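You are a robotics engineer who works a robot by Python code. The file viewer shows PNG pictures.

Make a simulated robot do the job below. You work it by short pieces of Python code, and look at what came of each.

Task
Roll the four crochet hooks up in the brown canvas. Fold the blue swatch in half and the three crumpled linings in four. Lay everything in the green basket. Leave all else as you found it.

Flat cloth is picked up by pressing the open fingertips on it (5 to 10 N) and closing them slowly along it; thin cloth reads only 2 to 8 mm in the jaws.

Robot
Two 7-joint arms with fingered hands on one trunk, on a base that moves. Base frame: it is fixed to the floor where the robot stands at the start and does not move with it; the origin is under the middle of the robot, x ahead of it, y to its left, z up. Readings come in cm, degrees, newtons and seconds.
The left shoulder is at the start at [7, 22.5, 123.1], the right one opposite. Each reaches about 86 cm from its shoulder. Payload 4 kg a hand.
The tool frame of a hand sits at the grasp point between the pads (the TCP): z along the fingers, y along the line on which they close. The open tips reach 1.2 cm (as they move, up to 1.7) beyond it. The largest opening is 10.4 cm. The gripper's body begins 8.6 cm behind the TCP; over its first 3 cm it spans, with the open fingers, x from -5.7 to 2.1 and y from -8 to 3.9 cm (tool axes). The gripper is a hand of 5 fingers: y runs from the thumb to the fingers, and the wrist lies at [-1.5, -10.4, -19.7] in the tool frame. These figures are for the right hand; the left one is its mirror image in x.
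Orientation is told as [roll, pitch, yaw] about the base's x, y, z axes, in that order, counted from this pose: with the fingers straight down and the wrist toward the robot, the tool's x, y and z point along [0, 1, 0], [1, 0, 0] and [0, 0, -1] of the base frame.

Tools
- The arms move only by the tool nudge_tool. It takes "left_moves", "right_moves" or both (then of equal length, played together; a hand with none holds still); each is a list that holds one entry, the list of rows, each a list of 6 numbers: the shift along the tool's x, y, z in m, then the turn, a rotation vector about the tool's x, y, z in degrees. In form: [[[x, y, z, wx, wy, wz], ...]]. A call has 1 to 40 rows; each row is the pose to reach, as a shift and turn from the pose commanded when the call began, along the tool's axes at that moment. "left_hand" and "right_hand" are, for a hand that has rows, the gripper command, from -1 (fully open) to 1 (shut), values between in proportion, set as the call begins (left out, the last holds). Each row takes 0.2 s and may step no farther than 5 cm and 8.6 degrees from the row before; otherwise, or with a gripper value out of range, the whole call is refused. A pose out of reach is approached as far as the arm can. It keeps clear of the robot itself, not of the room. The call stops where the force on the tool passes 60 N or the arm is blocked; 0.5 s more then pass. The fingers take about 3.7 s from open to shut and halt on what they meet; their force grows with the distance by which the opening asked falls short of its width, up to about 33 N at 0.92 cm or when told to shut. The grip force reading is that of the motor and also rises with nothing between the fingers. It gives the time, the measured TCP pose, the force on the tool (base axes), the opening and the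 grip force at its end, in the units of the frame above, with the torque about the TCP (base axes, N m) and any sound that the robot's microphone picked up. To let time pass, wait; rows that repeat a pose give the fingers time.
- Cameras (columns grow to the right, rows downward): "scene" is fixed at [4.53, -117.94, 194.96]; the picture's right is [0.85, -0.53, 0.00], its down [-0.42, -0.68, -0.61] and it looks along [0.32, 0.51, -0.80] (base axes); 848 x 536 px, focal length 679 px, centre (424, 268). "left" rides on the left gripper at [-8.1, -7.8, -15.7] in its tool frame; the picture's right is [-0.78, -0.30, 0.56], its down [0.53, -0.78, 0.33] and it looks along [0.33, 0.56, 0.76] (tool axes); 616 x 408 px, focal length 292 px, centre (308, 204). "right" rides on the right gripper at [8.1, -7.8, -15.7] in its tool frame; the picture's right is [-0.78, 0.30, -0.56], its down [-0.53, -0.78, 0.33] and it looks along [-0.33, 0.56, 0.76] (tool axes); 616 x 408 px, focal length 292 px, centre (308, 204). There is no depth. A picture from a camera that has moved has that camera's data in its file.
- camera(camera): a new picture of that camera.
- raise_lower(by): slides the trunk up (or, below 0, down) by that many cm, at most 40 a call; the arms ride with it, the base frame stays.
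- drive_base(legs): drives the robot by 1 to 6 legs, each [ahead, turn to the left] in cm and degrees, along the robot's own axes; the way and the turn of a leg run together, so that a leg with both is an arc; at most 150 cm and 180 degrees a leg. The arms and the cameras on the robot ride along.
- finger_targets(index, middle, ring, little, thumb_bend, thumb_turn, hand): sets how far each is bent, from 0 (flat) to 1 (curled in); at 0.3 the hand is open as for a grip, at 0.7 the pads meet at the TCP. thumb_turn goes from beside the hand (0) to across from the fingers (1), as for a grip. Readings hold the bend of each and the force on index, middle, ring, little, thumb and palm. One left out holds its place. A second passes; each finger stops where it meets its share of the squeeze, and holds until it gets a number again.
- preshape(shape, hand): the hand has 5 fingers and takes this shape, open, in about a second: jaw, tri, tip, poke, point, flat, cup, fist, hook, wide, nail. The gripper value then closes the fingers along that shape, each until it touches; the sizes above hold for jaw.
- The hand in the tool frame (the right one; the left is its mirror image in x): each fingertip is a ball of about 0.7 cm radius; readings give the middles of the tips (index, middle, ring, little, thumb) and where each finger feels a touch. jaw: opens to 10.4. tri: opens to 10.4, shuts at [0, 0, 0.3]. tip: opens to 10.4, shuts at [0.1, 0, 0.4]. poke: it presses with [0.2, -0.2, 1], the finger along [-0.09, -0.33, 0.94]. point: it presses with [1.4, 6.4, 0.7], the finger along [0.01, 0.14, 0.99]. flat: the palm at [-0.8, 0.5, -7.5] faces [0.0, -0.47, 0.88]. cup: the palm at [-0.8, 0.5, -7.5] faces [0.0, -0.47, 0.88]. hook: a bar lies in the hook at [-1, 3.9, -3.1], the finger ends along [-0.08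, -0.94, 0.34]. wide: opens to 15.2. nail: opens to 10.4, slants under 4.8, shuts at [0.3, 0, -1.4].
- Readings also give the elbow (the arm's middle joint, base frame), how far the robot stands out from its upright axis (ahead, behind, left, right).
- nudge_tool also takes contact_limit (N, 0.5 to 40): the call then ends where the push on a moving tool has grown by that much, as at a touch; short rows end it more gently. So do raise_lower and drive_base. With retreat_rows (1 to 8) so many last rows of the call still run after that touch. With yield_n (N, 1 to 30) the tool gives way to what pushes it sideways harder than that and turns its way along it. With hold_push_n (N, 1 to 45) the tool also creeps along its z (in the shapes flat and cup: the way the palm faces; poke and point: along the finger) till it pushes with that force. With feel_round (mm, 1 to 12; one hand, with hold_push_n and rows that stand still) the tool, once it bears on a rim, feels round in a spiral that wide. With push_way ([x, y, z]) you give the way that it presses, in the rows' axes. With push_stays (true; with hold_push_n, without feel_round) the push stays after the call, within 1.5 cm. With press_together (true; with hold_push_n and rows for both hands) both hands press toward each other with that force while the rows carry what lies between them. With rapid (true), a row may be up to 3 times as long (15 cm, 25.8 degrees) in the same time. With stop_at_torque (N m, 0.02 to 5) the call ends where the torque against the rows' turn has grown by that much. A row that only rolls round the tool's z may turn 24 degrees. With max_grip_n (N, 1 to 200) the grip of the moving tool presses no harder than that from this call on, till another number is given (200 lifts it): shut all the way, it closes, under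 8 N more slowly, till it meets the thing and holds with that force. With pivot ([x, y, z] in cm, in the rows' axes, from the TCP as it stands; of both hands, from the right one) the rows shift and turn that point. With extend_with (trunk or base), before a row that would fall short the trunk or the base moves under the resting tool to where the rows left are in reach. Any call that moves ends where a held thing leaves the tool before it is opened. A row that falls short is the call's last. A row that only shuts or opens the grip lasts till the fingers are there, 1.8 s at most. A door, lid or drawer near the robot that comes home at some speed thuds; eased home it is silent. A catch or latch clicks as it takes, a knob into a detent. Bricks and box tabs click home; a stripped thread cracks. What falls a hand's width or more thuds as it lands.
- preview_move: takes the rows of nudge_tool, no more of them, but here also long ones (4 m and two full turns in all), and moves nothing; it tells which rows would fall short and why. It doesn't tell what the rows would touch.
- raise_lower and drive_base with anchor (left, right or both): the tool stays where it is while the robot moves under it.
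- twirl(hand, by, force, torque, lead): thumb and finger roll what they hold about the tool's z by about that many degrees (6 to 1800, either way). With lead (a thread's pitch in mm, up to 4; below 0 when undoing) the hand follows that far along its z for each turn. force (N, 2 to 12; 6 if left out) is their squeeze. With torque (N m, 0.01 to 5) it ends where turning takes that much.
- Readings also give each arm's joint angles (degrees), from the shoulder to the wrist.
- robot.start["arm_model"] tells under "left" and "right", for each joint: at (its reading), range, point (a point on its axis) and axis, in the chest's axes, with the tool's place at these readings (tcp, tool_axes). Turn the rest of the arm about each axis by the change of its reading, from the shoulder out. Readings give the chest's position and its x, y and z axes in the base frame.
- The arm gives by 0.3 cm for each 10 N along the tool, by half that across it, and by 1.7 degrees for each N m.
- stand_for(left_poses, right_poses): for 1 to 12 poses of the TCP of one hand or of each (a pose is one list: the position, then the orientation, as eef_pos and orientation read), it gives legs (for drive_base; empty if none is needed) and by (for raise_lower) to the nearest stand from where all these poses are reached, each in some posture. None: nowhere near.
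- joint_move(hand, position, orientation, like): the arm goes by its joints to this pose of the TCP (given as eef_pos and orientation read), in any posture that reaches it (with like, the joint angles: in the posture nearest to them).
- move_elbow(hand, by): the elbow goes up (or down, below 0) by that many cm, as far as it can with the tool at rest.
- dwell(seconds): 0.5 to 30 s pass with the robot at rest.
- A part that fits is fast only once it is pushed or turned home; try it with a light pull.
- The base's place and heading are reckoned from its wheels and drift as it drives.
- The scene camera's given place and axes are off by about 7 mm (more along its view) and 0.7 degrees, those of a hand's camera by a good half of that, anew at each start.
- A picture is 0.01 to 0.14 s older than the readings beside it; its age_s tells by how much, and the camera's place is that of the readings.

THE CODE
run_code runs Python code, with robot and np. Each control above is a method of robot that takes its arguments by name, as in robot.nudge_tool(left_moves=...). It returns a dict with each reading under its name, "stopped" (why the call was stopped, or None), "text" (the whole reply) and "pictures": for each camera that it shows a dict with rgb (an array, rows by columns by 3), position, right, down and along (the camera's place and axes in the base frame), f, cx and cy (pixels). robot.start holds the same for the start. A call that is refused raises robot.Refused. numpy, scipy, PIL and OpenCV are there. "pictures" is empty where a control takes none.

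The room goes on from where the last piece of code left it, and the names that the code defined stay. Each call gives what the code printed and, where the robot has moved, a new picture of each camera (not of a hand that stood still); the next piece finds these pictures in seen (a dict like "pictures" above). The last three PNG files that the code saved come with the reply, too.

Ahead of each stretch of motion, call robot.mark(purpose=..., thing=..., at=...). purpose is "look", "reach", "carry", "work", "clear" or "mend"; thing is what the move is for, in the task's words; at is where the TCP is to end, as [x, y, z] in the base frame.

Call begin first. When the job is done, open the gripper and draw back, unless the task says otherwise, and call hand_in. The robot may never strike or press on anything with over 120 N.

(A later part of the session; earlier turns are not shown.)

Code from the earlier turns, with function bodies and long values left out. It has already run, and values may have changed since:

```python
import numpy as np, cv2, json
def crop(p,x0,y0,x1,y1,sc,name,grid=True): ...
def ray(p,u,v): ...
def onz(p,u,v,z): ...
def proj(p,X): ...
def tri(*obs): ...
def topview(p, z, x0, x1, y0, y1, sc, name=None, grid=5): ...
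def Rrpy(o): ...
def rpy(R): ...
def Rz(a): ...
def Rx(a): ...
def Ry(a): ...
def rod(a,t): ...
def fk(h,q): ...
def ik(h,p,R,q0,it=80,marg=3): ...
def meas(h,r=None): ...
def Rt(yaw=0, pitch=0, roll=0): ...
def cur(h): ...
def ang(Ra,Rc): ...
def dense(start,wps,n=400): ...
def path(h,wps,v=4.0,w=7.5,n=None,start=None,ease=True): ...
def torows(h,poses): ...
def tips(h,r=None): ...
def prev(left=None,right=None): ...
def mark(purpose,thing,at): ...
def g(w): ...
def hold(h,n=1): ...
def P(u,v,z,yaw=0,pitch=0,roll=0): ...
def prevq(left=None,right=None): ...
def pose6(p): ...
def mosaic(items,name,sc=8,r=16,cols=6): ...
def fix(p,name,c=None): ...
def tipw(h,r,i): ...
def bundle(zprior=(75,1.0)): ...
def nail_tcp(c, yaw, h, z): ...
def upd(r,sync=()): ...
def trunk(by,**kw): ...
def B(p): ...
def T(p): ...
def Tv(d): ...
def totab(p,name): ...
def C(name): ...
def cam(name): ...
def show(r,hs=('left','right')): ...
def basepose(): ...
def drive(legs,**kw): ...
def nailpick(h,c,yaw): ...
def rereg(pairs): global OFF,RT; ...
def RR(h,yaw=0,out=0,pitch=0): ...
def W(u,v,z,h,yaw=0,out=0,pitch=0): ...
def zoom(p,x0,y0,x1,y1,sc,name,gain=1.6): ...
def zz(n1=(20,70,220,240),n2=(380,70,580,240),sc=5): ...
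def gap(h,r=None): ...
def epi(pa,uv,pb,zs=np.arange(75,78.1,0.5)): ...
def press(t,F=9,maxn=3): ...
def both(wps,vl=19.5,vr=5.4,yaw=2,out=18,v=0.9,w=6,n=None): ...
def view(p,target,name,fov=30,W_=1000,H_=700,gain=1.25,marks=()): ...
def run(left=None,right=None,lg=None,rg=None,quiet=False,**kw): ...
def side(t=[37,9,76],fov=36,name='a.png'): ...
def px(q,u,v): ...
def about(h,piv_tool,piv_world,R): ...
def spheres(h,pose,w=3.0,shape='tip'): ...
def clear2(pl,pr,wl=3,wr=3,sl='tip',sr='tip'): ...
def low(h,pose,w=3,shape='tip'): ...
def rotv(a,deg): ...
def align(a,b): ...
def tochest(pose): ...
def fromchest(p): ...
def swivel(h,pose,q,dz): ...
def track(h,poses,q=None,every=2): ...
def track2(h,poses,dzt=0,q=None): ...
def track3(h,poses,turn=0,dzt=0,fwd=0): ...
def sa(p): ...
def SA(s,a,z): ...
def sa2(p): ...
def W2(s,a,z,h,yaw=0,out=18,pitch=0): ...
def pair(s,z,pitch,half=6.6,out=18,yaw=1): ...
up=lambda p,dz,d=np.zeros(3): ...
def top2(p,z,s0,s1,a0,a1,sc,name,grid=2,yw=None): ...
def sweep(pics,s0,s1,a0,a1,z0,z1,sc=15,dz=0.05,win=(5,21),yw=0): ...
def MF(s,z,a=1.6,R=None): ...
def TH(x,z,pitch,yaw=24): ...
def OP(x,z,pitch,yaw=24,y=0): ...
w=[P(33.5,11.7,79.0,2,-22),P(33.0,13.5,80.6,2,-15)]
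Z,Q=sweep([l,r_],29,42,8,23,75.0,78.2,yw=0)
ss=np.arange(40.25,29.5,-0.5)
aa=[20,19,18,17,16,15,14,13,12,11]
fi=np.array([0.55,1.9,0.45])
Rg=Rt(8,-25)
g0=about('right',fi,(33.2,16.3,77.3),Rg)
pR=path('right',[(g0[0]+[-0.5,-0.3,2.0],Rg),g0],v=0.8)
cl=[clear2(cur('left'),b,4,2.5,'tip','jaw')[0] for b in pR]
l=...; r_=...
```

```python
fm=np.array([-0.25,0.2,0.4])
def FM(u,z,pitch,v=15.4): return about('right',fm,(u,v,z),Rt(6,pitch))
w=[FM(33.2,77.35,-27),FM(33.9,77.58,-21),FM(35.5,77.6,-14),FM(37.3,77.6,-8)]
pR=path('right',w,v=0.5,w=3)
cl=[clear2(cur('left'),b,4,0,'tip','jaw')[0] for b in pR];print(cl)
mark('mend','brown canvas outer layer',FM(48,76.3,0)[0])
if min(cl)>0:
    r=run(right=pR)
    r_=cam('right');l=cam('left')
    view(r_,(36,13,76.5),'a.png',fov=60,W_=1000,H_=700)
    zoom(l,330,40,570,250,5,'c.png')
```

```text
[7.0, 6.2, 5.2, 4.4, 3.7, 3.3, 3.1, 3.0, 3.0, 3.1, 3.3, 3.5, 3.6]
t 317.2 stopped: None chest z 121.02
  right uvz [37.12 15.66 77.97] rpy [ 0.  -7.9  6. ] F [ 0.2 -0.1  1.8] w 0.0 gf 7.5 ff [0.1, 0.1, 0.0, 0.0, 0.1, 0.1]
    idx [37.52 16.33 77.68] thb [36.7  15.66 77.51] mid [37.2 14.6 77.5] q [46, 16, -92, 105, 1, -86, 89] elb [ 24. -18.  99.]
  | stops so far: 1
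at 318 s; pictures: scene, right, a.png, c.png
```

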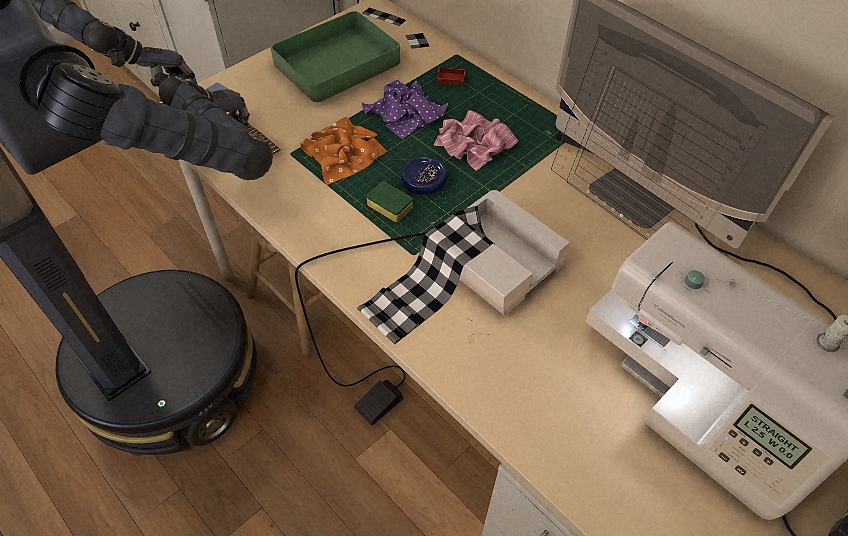

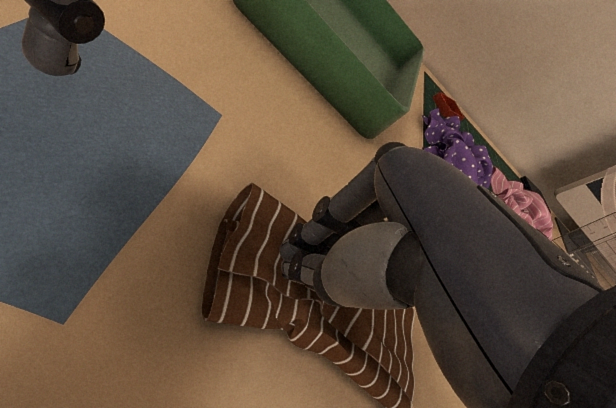

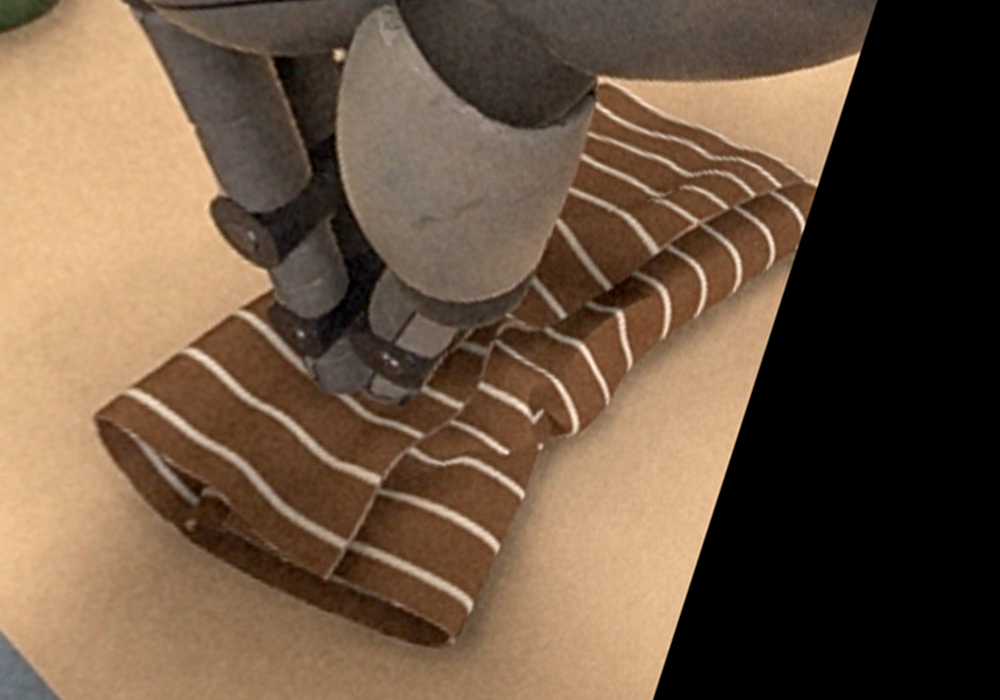

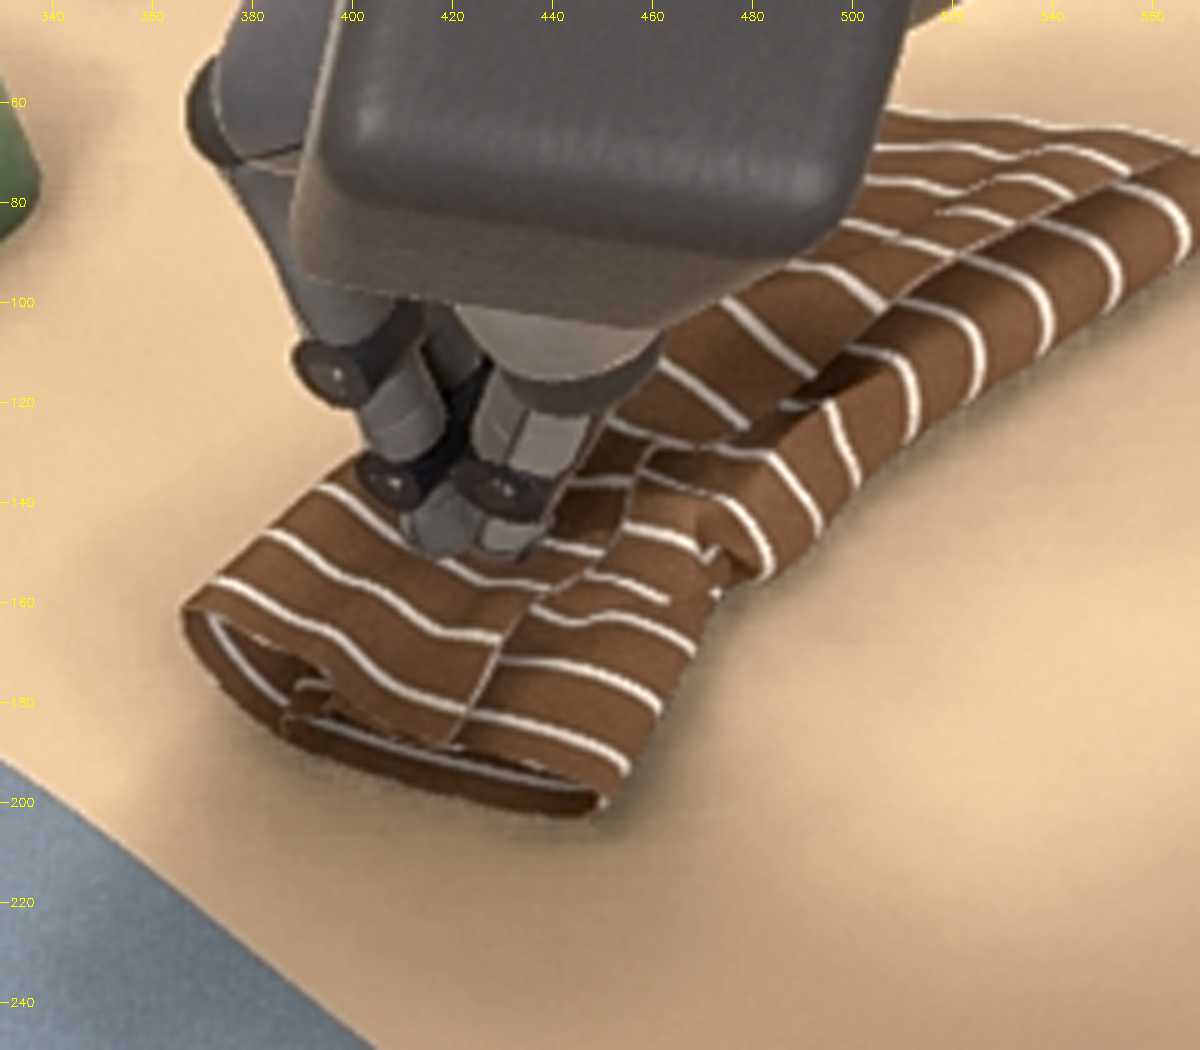

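```python
w=[FM(38.7,77.5,-5),FM(39.9,77.1,-2,15.4),FM(40.8,76.55,0,15.4),FM(42.2,76.35,0,15.3),FM(44.5,76.25,0,15.2)]
pR=path('right',w,v=0.6,w=3)
cl=[clear2(cur('left'),b,4,0,'tip','jaw')[0] for b in pR];print(cl)
if min(cl)>0:
    r=run(right=pR)
    r_=cam('right');l=cam('left')
    view(r_,(40,13,76.5),'a.png',fov=70,W_=1000,H_=700)
    zoom(l,280,10,600,250,4,'c.png')
```

```text
[3.8, 4.1, 4.4, 4.3, 4.0, 3.8, 3.6, 3.4, 3.3, 3.3, 3.3, 3.3, 3.4, 3.5, 3.5]
t 322.9 stopped: None chest z 121.01
  right uvz [44.33 15.49 76.61] rpy [-0.1 -0.1  6. ] F [-0.1 -0.9  0.5] w 0.0 gf 7.7 ff [0.1, 0.1, 0.1, 0.0, 0.0, 0.0]
    idx [44.77 16.15 76.1 ] thb [44.06 15.38 76.33] mid [44.4 14.4 76.2] q [51, 13, -86, 89, 16, -75, 79] elb [ 26. -17. 101.]
  | stops so far: 1
at 323 s; pictures: scene, right, a.png, c.png
```

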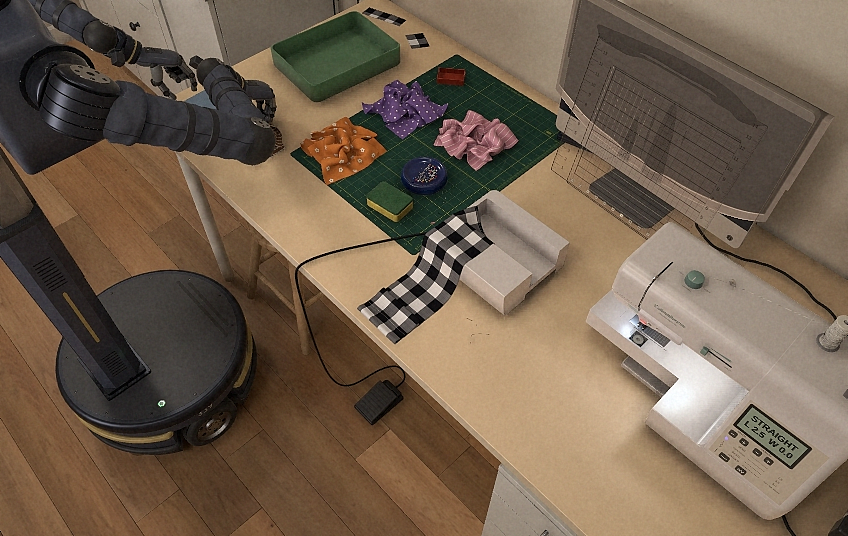

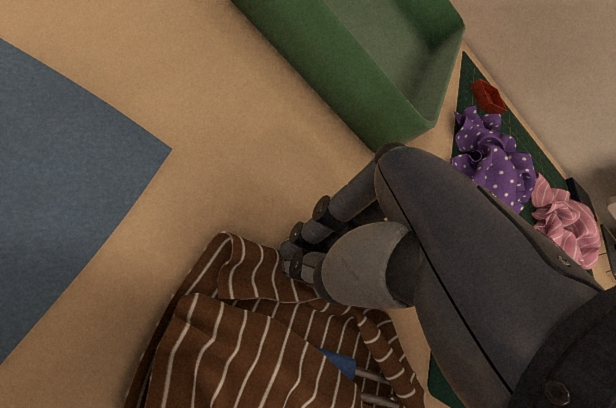

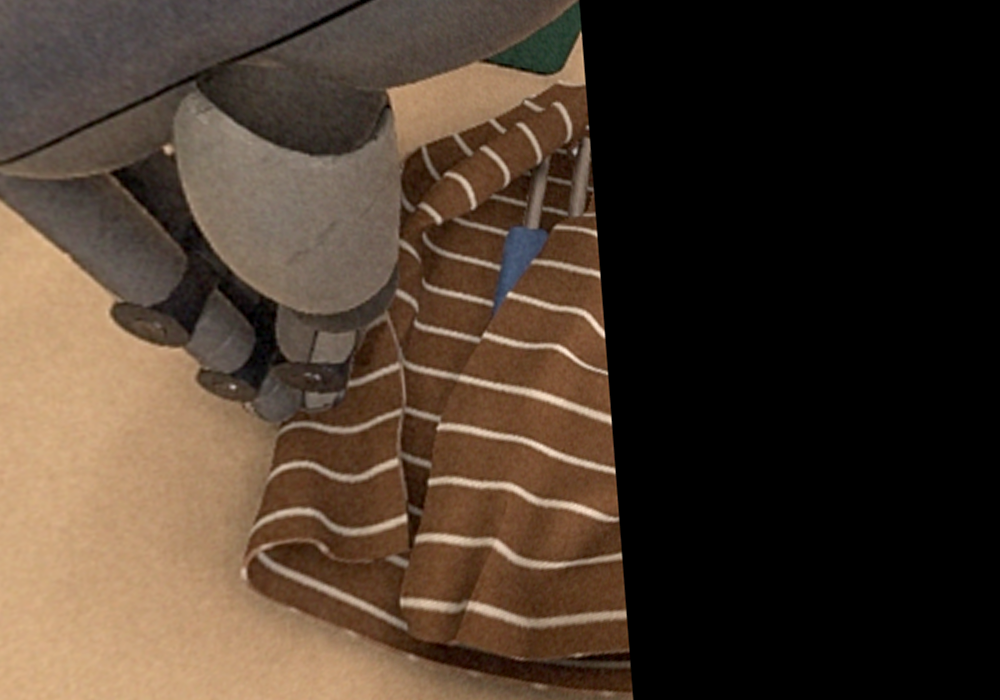

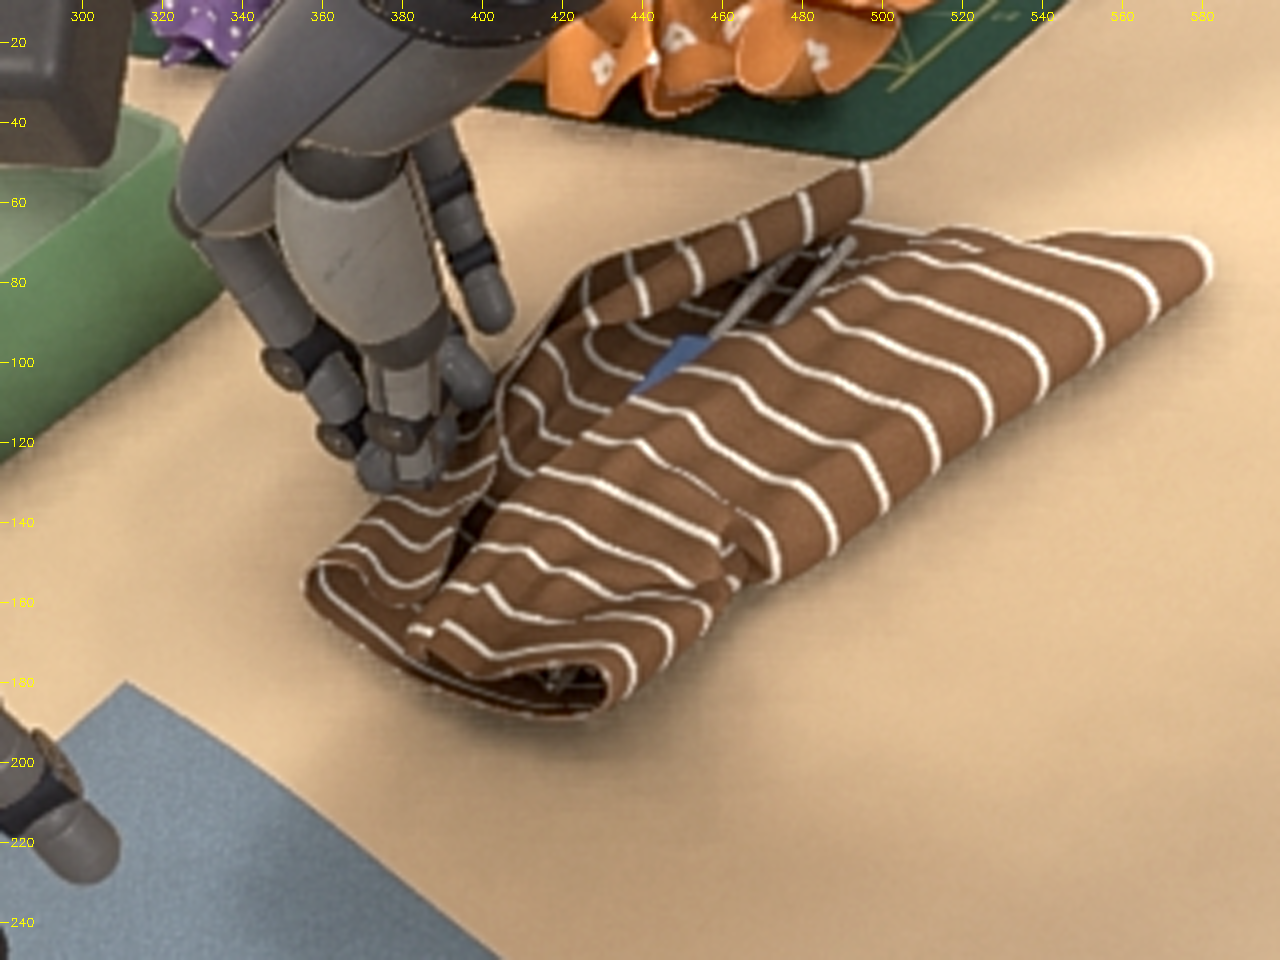

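```python
topview(l,76.3,28,52,-2,26,36,'a.png',grid=2)
topview(r_,76.3,28,52,-2,26,36,'b.png',grid=2)
```

```text
at 323 s; pictures: a.png, b.png
```

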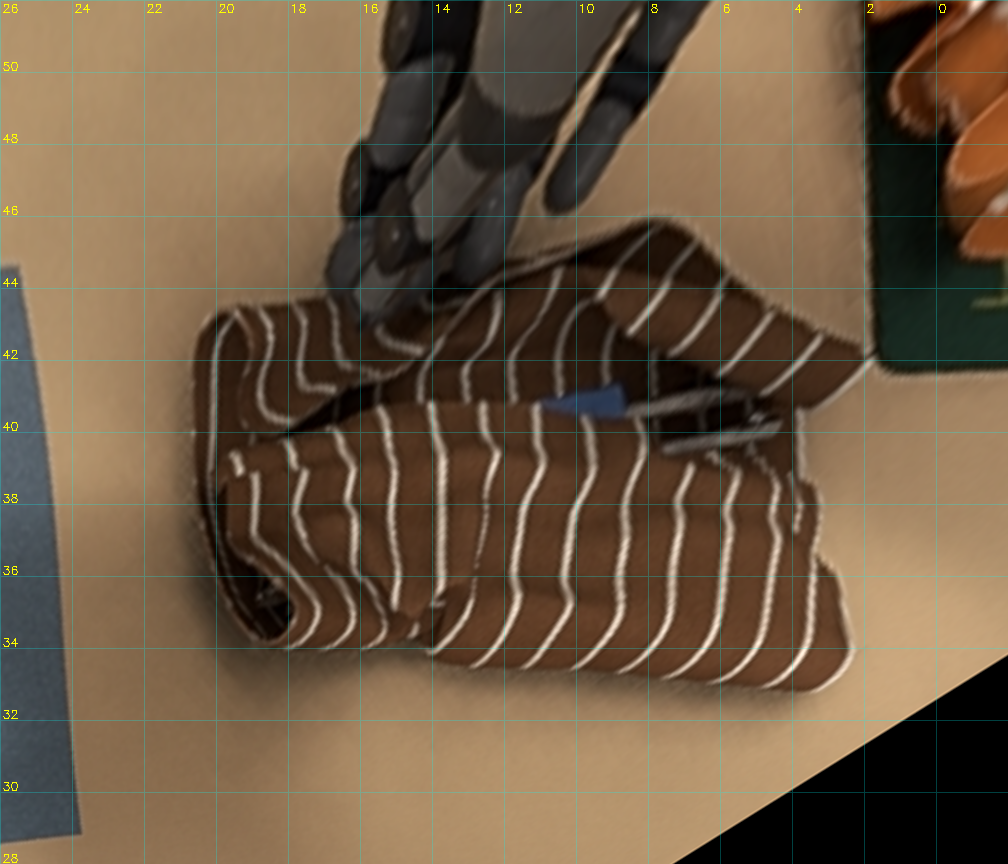

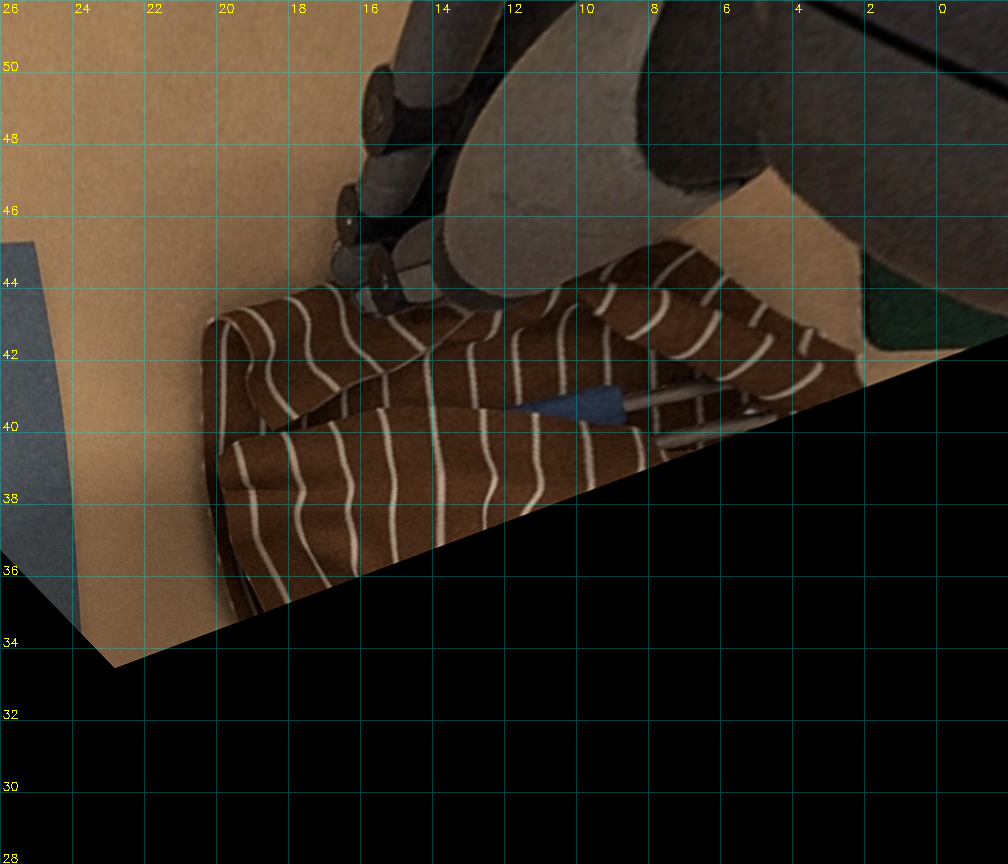

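```python
w=[FM(44.8,78.5,-4,15.4),FM(43,81,-10,15),FM(39.2,80.3,-18,13),FM(38.6,78.5,-20,12.2)]
pA=path('right',w,v=1.6,w=5)
w2=[FM(41.2,78.1,-20,12.2),FM(43.0,76.9,-20,12.2),FM(44.5,76.2,-20,12.2),FM(51.3,76.12,-18,12.6)]
pB=path('right',w2,v=0.9,start=w[-1])
cl=[clear2(cur('left'),b,4,0,'tip','jaw')[0] for b in pA+pB];print(cl)
if min(cl)>0:
    r=run(right=pA+pB)
    r_=cam('right');l=cam('left')
    topview(l,75.6,28,54,-2,26,33,'a.png',grid=2)
    zoom(l,280,10,600,250,4,'c.png')
```

```text
[3.6, 3.8, 4.3, 5.0, 5.4, 5.2, 4.6, 5.0, 5.7, 6.1, 6.2, 6.4, 6.9, 7.5, 7.7, 7.6, 7.3, 7.1, 6.8, 6.6, 6.4, 6.2, 6.0, 5.8, 5.7, 5.7, 5.7]
t 328.7 stopped: None chest z 121.05
  right uvz [51.   12.84 76.43] rpy [  0.2 -18.2   5.9] F [ 0.3  0.1 -0.3] w 0.0 gf 7.7 ff [0.1, 0.0, 0.1, 0.0, 0.0, 0.0]
    idx [51.42 13.49 76.18] thb [50.81 12.71 76.08] mid [51.3 11.7 76. ] q [52, 17, -92, 84, -4, -64, 92] elb [ 26. -19. 101.]
  | stops so far: 1
at 329 s; pictures: scene, right, a.png, c.png
```

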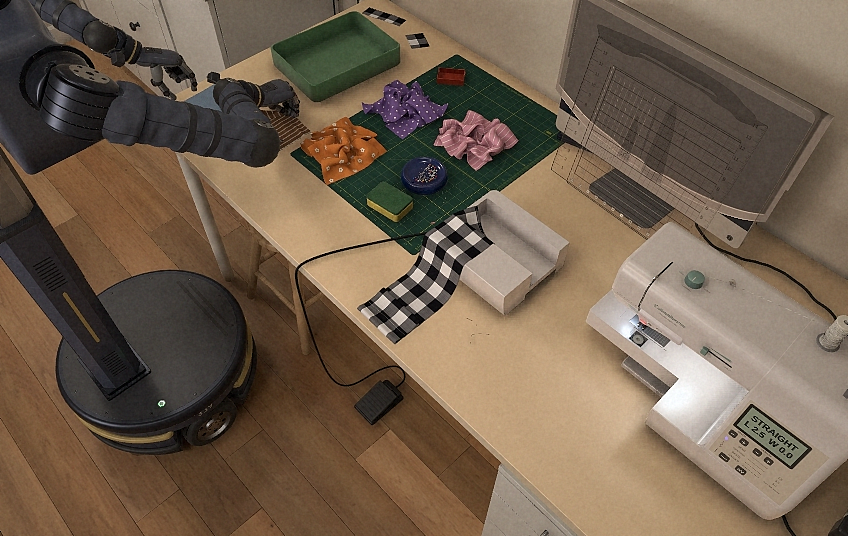

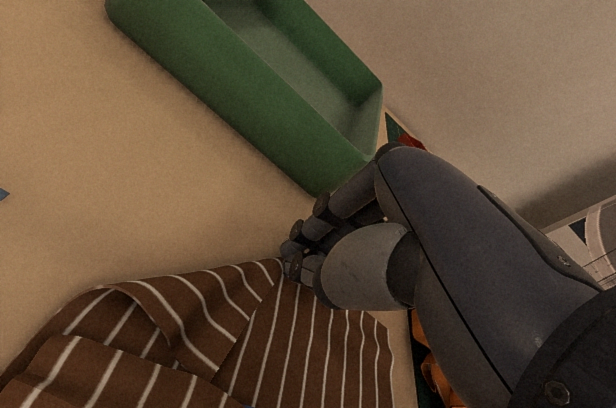

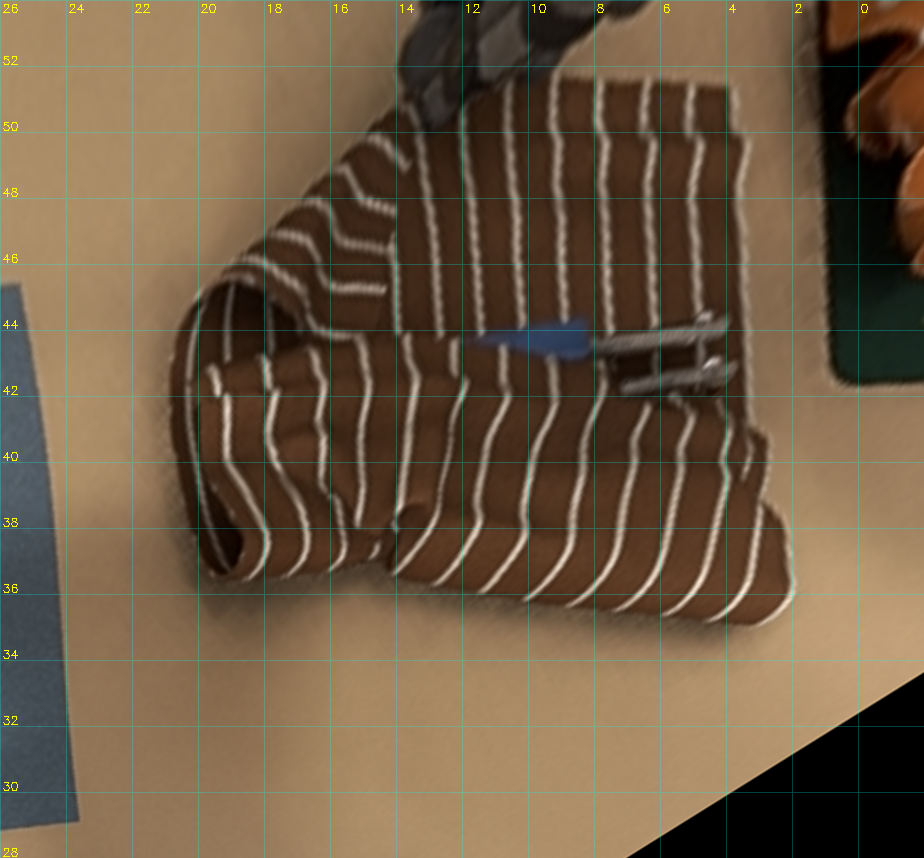

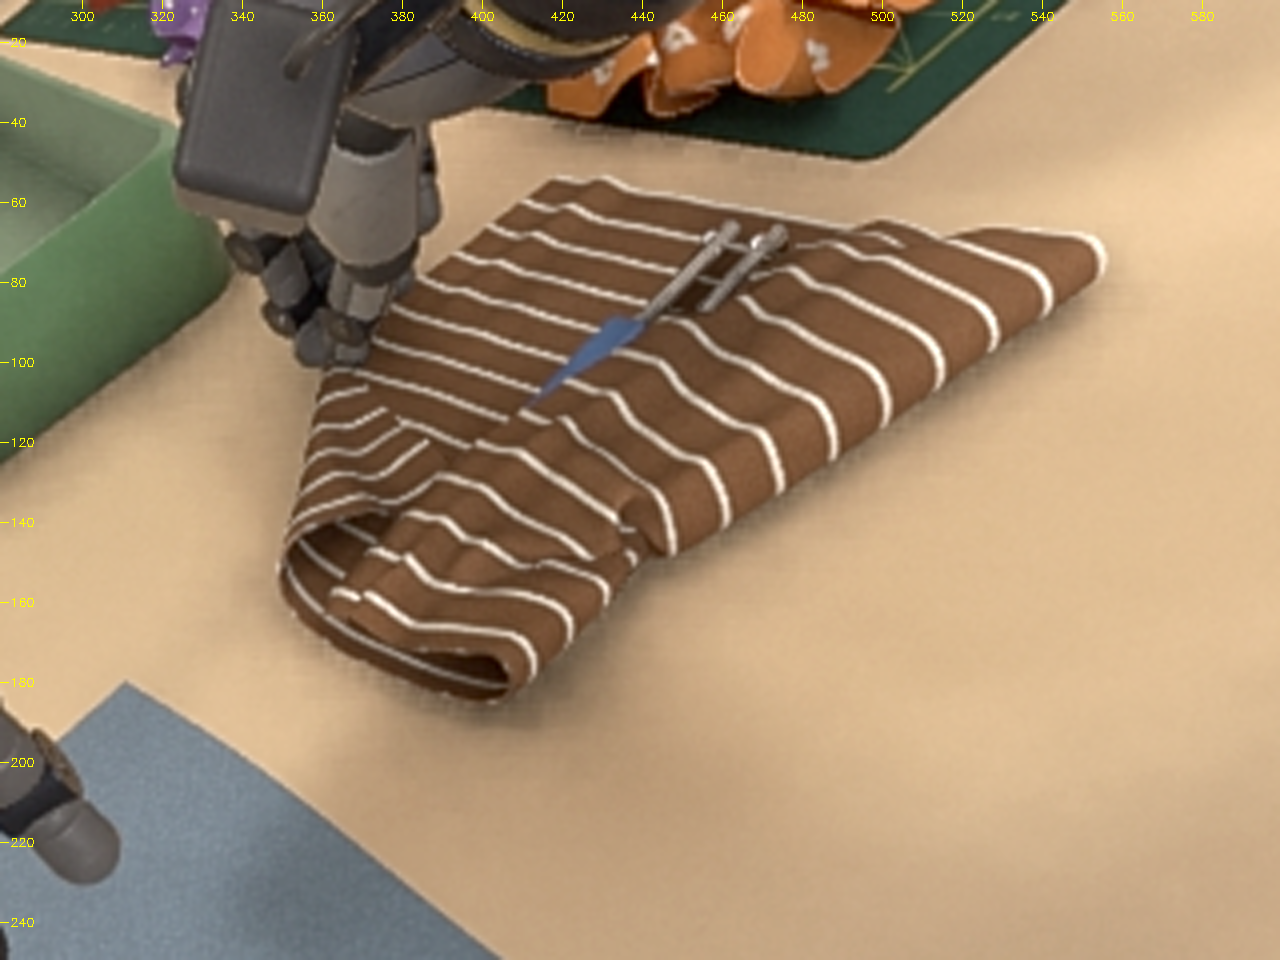

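```python
def FM(u,z,pitch,v=15.4,yaw=6): return about('right',fm,(u,v,z),Rt(yaw,pitch))
w=[FM(50.6,77.8,-15,12.8),FM(47,79.3,-10,14.3,12),FM(45.3,77.8,-6,15.5,18),FM(45.3,76.25,-5,15.6,20)]
pA=path('right',w,v=1.5,w=5)
w2=[FM(48.5,76.25,-5,18.3,20),FM(50.6,76.15,-5,20.0,20),FM(52.0,76.15,-5,21.2,20)]
pB=path('right',w2,v=0.8,start=w[-1])
cl=[clear2(cur('left'),b,4,0,'tip','jaw')[0] for b in pA+pB];print(cl)
if min(cl)>0:
    r=run(right=pA+pB)
    r_=cam('right');l=cam('left')
    topview(l,75.6,28,56,-2,26,33,'a.png',grid=2)
    zoom(l,250,10,600,250,3.5,'c.png') if False else None
```

```text
[5.9, 6.3, 6.4, 6.3, 6.2, 6.0, 5.8, 5.7, 5.7, 5.5, 5.2, 4.7, 4.3, 3.9, 3.6, 3.4, 3.3, 3.2, 3.2, 3.2, 3.2, 3.3]
t 336.0 stopped: None chest z 120.93
  right uvz [51.72 21.36 76.5 ] rpy [-0.1 -5.  20. ] F [-1.   0.5  1.1] w 0.0 gf 2.5 ff [0.1, 0.0, 0.0, 0.1, 0.0, 0.0]
    idx [52.04 22.16 76.01] thb [51.32 21.31 76.11] mid [52.4 20.4 76.2] q [59, 4, -91, 68, 22, -53, 68] elb [ 29. -12. 104.]
  | stops so far: 1
at 336 s; pictures: scene, right, a.png
```

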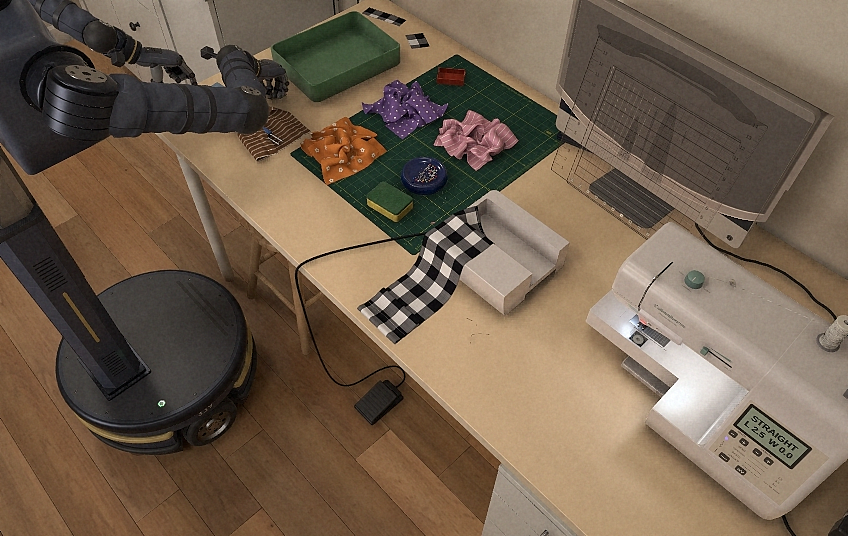

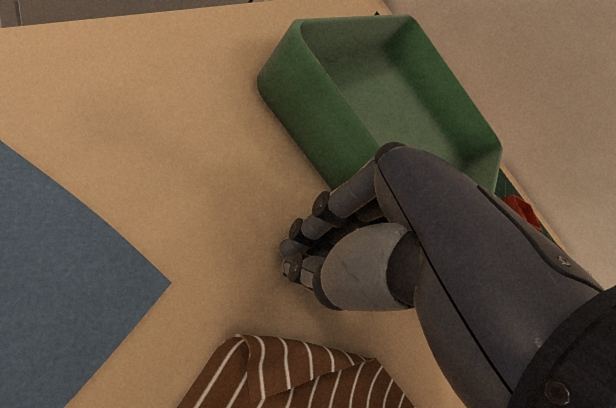

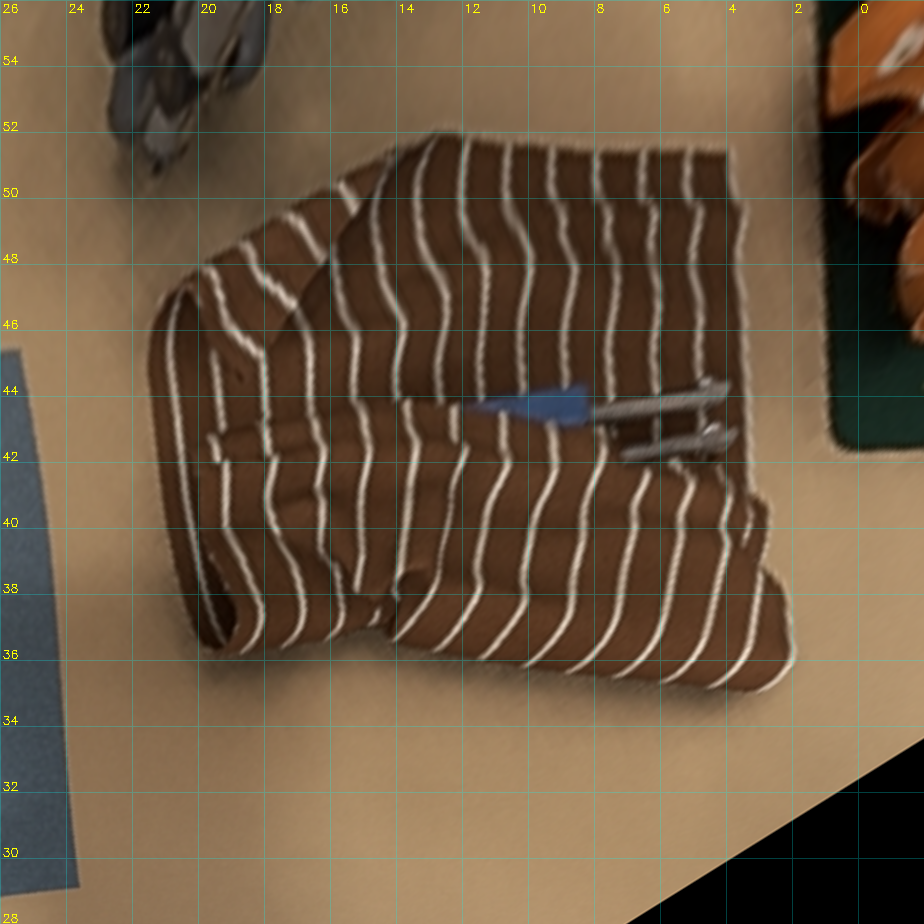

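```python
ql=view(l,(47,17,75.8),'a.png',fov=25,W_=1000,H_=700);qr=view(r_,(47,17,75.8),'b.png',fov=40,W_=1000,H_=700)
print(l['position'],r_['position'])
```

```text
[20.27606449 28.099351   97.52873209] [41.25097002 25.38202616 90.91843388]
at 336 s; pictures: a.png, b.png
```

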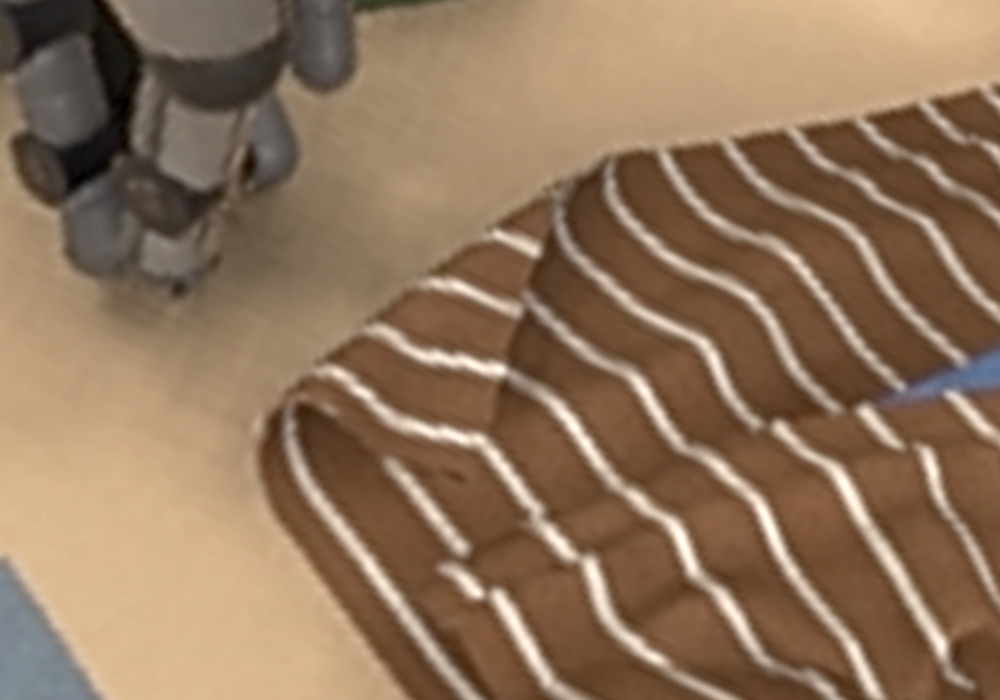

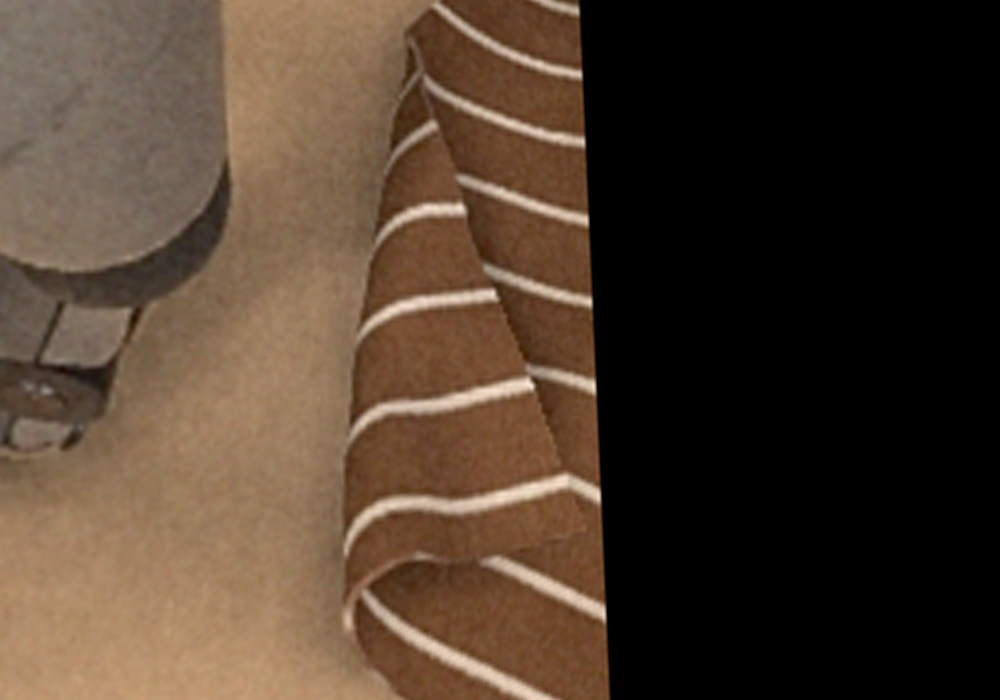

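```python
for a,b in [((483,441),(567,482)),((506,369),(532,384)),((522,309),(497,294)),((539,248),(464,210)),((556,200),(436,125))]:
    print(tri((ql,*a),(qr,*b)))
```

```text
(array([45.26, 18.02, 75.53]), [0.01, 0.01])
(array([46.32, 17.22, 75.92]), [0.05, 0.05])
(array([47.4 , 16.47, 76.18]), [0.02, 0.02])
(array([48.44, 15.73, 76.51]), [0.04, 0.04])
(array([49.57, 14.87, 76.63]), [0.04, 0.04])
at 336 s; pictures: none, as the robot has not moved
```

```python
w=[FM(51.5,78.2,-5,20.5,22),FM(48.5,79.3,-7,16.8,28),FM(46.6,77.8,-9,14.0,34),FM(46.7,76.2,-10,13.9,35)]
pA=path('right',w,v=1.6,w=5)
w2=[FM(49.3,76.15,-10,16.8,35),FM(51.0,76.2,-10,19.5,35),FM(52.2,76.2,-10,22.0,35)]
pB=path('right',w2,v=0.8,start=w[-1])
cl=[clear2(cur('left'),b,4,0,'tip','jaw')[0] for b in pA+pB];print(cl);track('right',pA+pB,every=6)
if min(cl)>0:
    r=run(right=pA+pB)
    r_=cam('right');l=cam('left')
    topview(l,75.6,28,56,-2,26,33,'a.png',grid=2)
```

```text
[3.5, 4.0, 4.7, 5.6, 6.7, 8.2, 9.7, 11.2, 11.4, 11.5, 11.3, 11.0, 10.4, 9.9, 9.3, 8.8, 8.2, 7.6, 7.0, 6.5, 5.9, 5.4, 4.9, 4.5, 4.4]
0 [ 59   5 -91  70  22 -53  67] err 0.0 elb(chest) [ 35. -23. -17.] wr [ 48.   4. -25.]
6 [ 59  23 -93  93  19 -50  64] err 0.0 elb(chest) [ 34. -33. -16.] wr [ 43.  -5. -24.]
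12 [ 57  23 -94  89  16 -42  63] err 0.0 elb(chest) [ 33. -33. -17.] wr [ 44.  -6. -27.]
18 [ 59  15 -95  79  20 -40  61] err 0.0 elb(chest) [ 35. -29. -17.] wr [ 47.  -2. -27.]
24 [ 60   8 -95  70  23 -38  59] err 0.0 elb(chest) [ 36. -25. -17.] wr [ 49.   1. -27.]
t 343.9 stopped: None chest z 121.04
  right uvz [51.87 22.04 76.5 ] rpy [-0.  -9.8 34.9] F [ 0.3  0.4 -0.2] w 0.0 gf 3.0 ff [0.0, 0.0, 0.0, 0.0, 0.0, 0.0]
    idx [51.98 22.81 76.18] thb [51.62 21.73 76.14] mid [52.8 21.3 76.2] q [60, 8, -95, 69, 24, -38, 59] elb [ 29. -14. 105.]
  | stops so far: 1
at 344 s; pictures: scene, right, a.png
```

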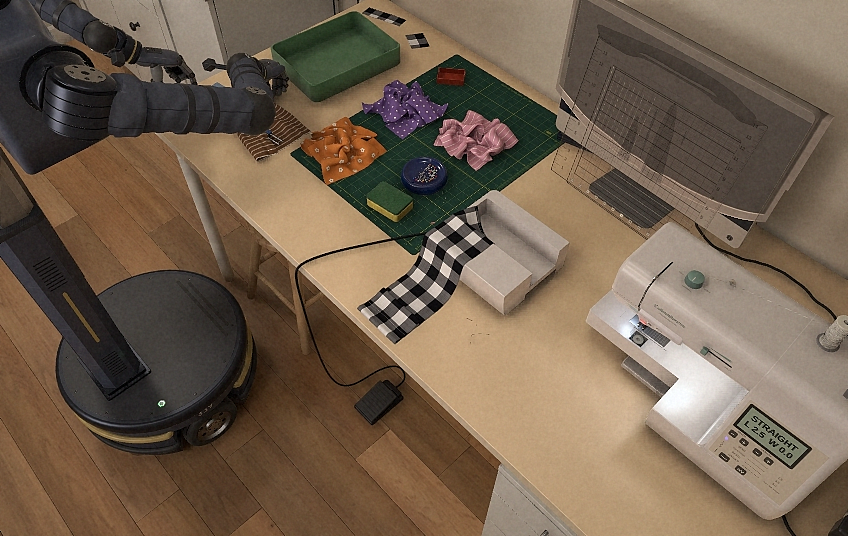

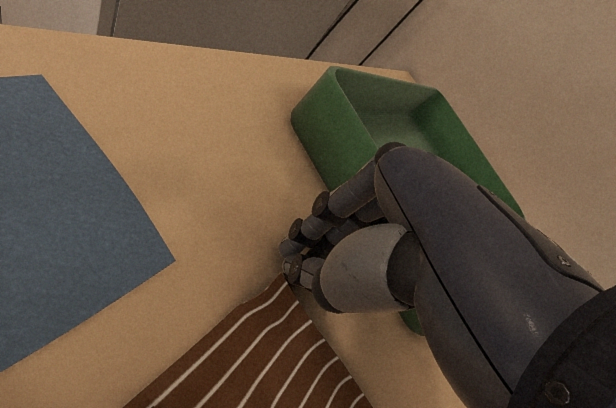

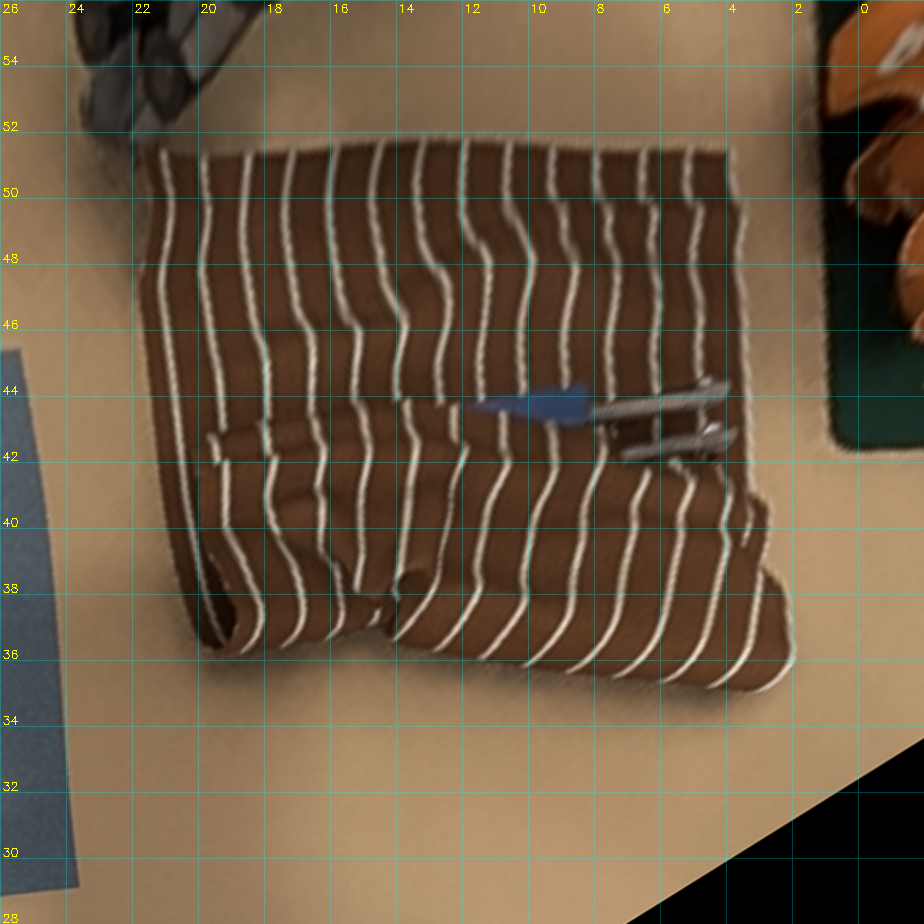

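```python
w=[(cur('right')[0]+[-0.3,-0.3,2.0],cur('right')[1]),P(45,15,81.5,12,-5),P(42.2,12.3,80.5,4,0)]
pA=path('right',w,v=2.2,w=6)
mark('reach','brown canvas flap',(42.2,12.3,77.5))
r=run(right=pA,rg=g(2.3),max_grip_n=20)
r_=cam('right');l=cam('left')
def htab(pics,u0,u1,vs,z0=75.0,z1=78.6,step=0.5,win=(5,21)):
    v0,v1=min(vs)-2,max(vs)+2
    Z,Q=sweep(pics,u0-1,u1+1,v0,v1,z0,z1,yw=0,win=win)
    print('u    ',' '.join('%6.1f'%a for a in vs))
    for s_ in np.arange(u1,u0-.01,-step):
        print('%5.1f'%s_,' '.join('%6.2f'%Z[int((u1+1-s_)*15),int((v1-a)*15)] if Q[int((u1+1-s_)*15),int((v1-a)*15)]>0.8 else '     -' for a in vs))
htab([l,r_],36,45,[18,16.5,15,13.5,12,10.5,9])
view(r_,(41,13,76.5),'a.png',fov=65,W_=1100,H_=700)
```

```text
t 347.0 stopped: None chest z 120.97
  right uvz [42.2  12.26 80.44] rpy [0.1 0.1 3.8] F [0.1 0.3 1.7] w 2.42 gf 0.1 ff [0.0, 0.0, 0.0, 0.0, 0.1, 0.0]
    idx [43.89 12.99 80.05] thb [40.18 12.14 80.15] mid [44.2 11.3 80.1] q [57, 20, -90, 102, 20, -81, 85] elb [ 27. -21. 104.]
  | stops so far: 1
u       18.0   16.5   15.0   13.5   12.0   10.5    9.0
 45.0  75.35  75.30  75.15  75.05  75.05  75.10      -
 44.5  75.20  75.10  75.10  78.40  75.10  75.10      -
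 44.0  75.10  75.10      -  78.55      -      -      -
 43.5      -  75.25  75.55  78.50  78.20      -      -
 43.0  78.05  78.20  78.55  78.15  77.90      -      -
 42.5  78.10  78.25  76.50  77.80  76.45      -      -
 42.0  76.30  76.50  76.60  76.55  76.55      -      -
 41.5      -  76.70  78.40  78.20  76.70      -      -
 41.0  76.60  76.80  76.75  76.80  76.80      -      -
 40.5  76.20  76.50  76.40  76.60  76.15      -      -
 40.0  76.25  76.65  76.45  76.70  76.20  76.05  76.40
 39.5  76.25  76.70  76.50  76.75  76.35  76.35  76.55
 39.0  76.25  76.45  76.55  76.65  76.35  76.40  76.60
 38.5  76.40      -  76.65  76.65  76.35  76.40  76.55
 38.0  76.55  76.25  75.10  76.75  76.50  76.45  76.50
 37.5  76.60      -      -  76.75  76.70  76.60  76.60
 37.0      -      -      -      -  76.70  76.70  76.70
 36.5      -      -  75.00      -      -      -  76.50
 36.0      -  75.50      -  75.25  75.00  76.80  76.85
at 347 s; pictures: scene, right, a.png
```

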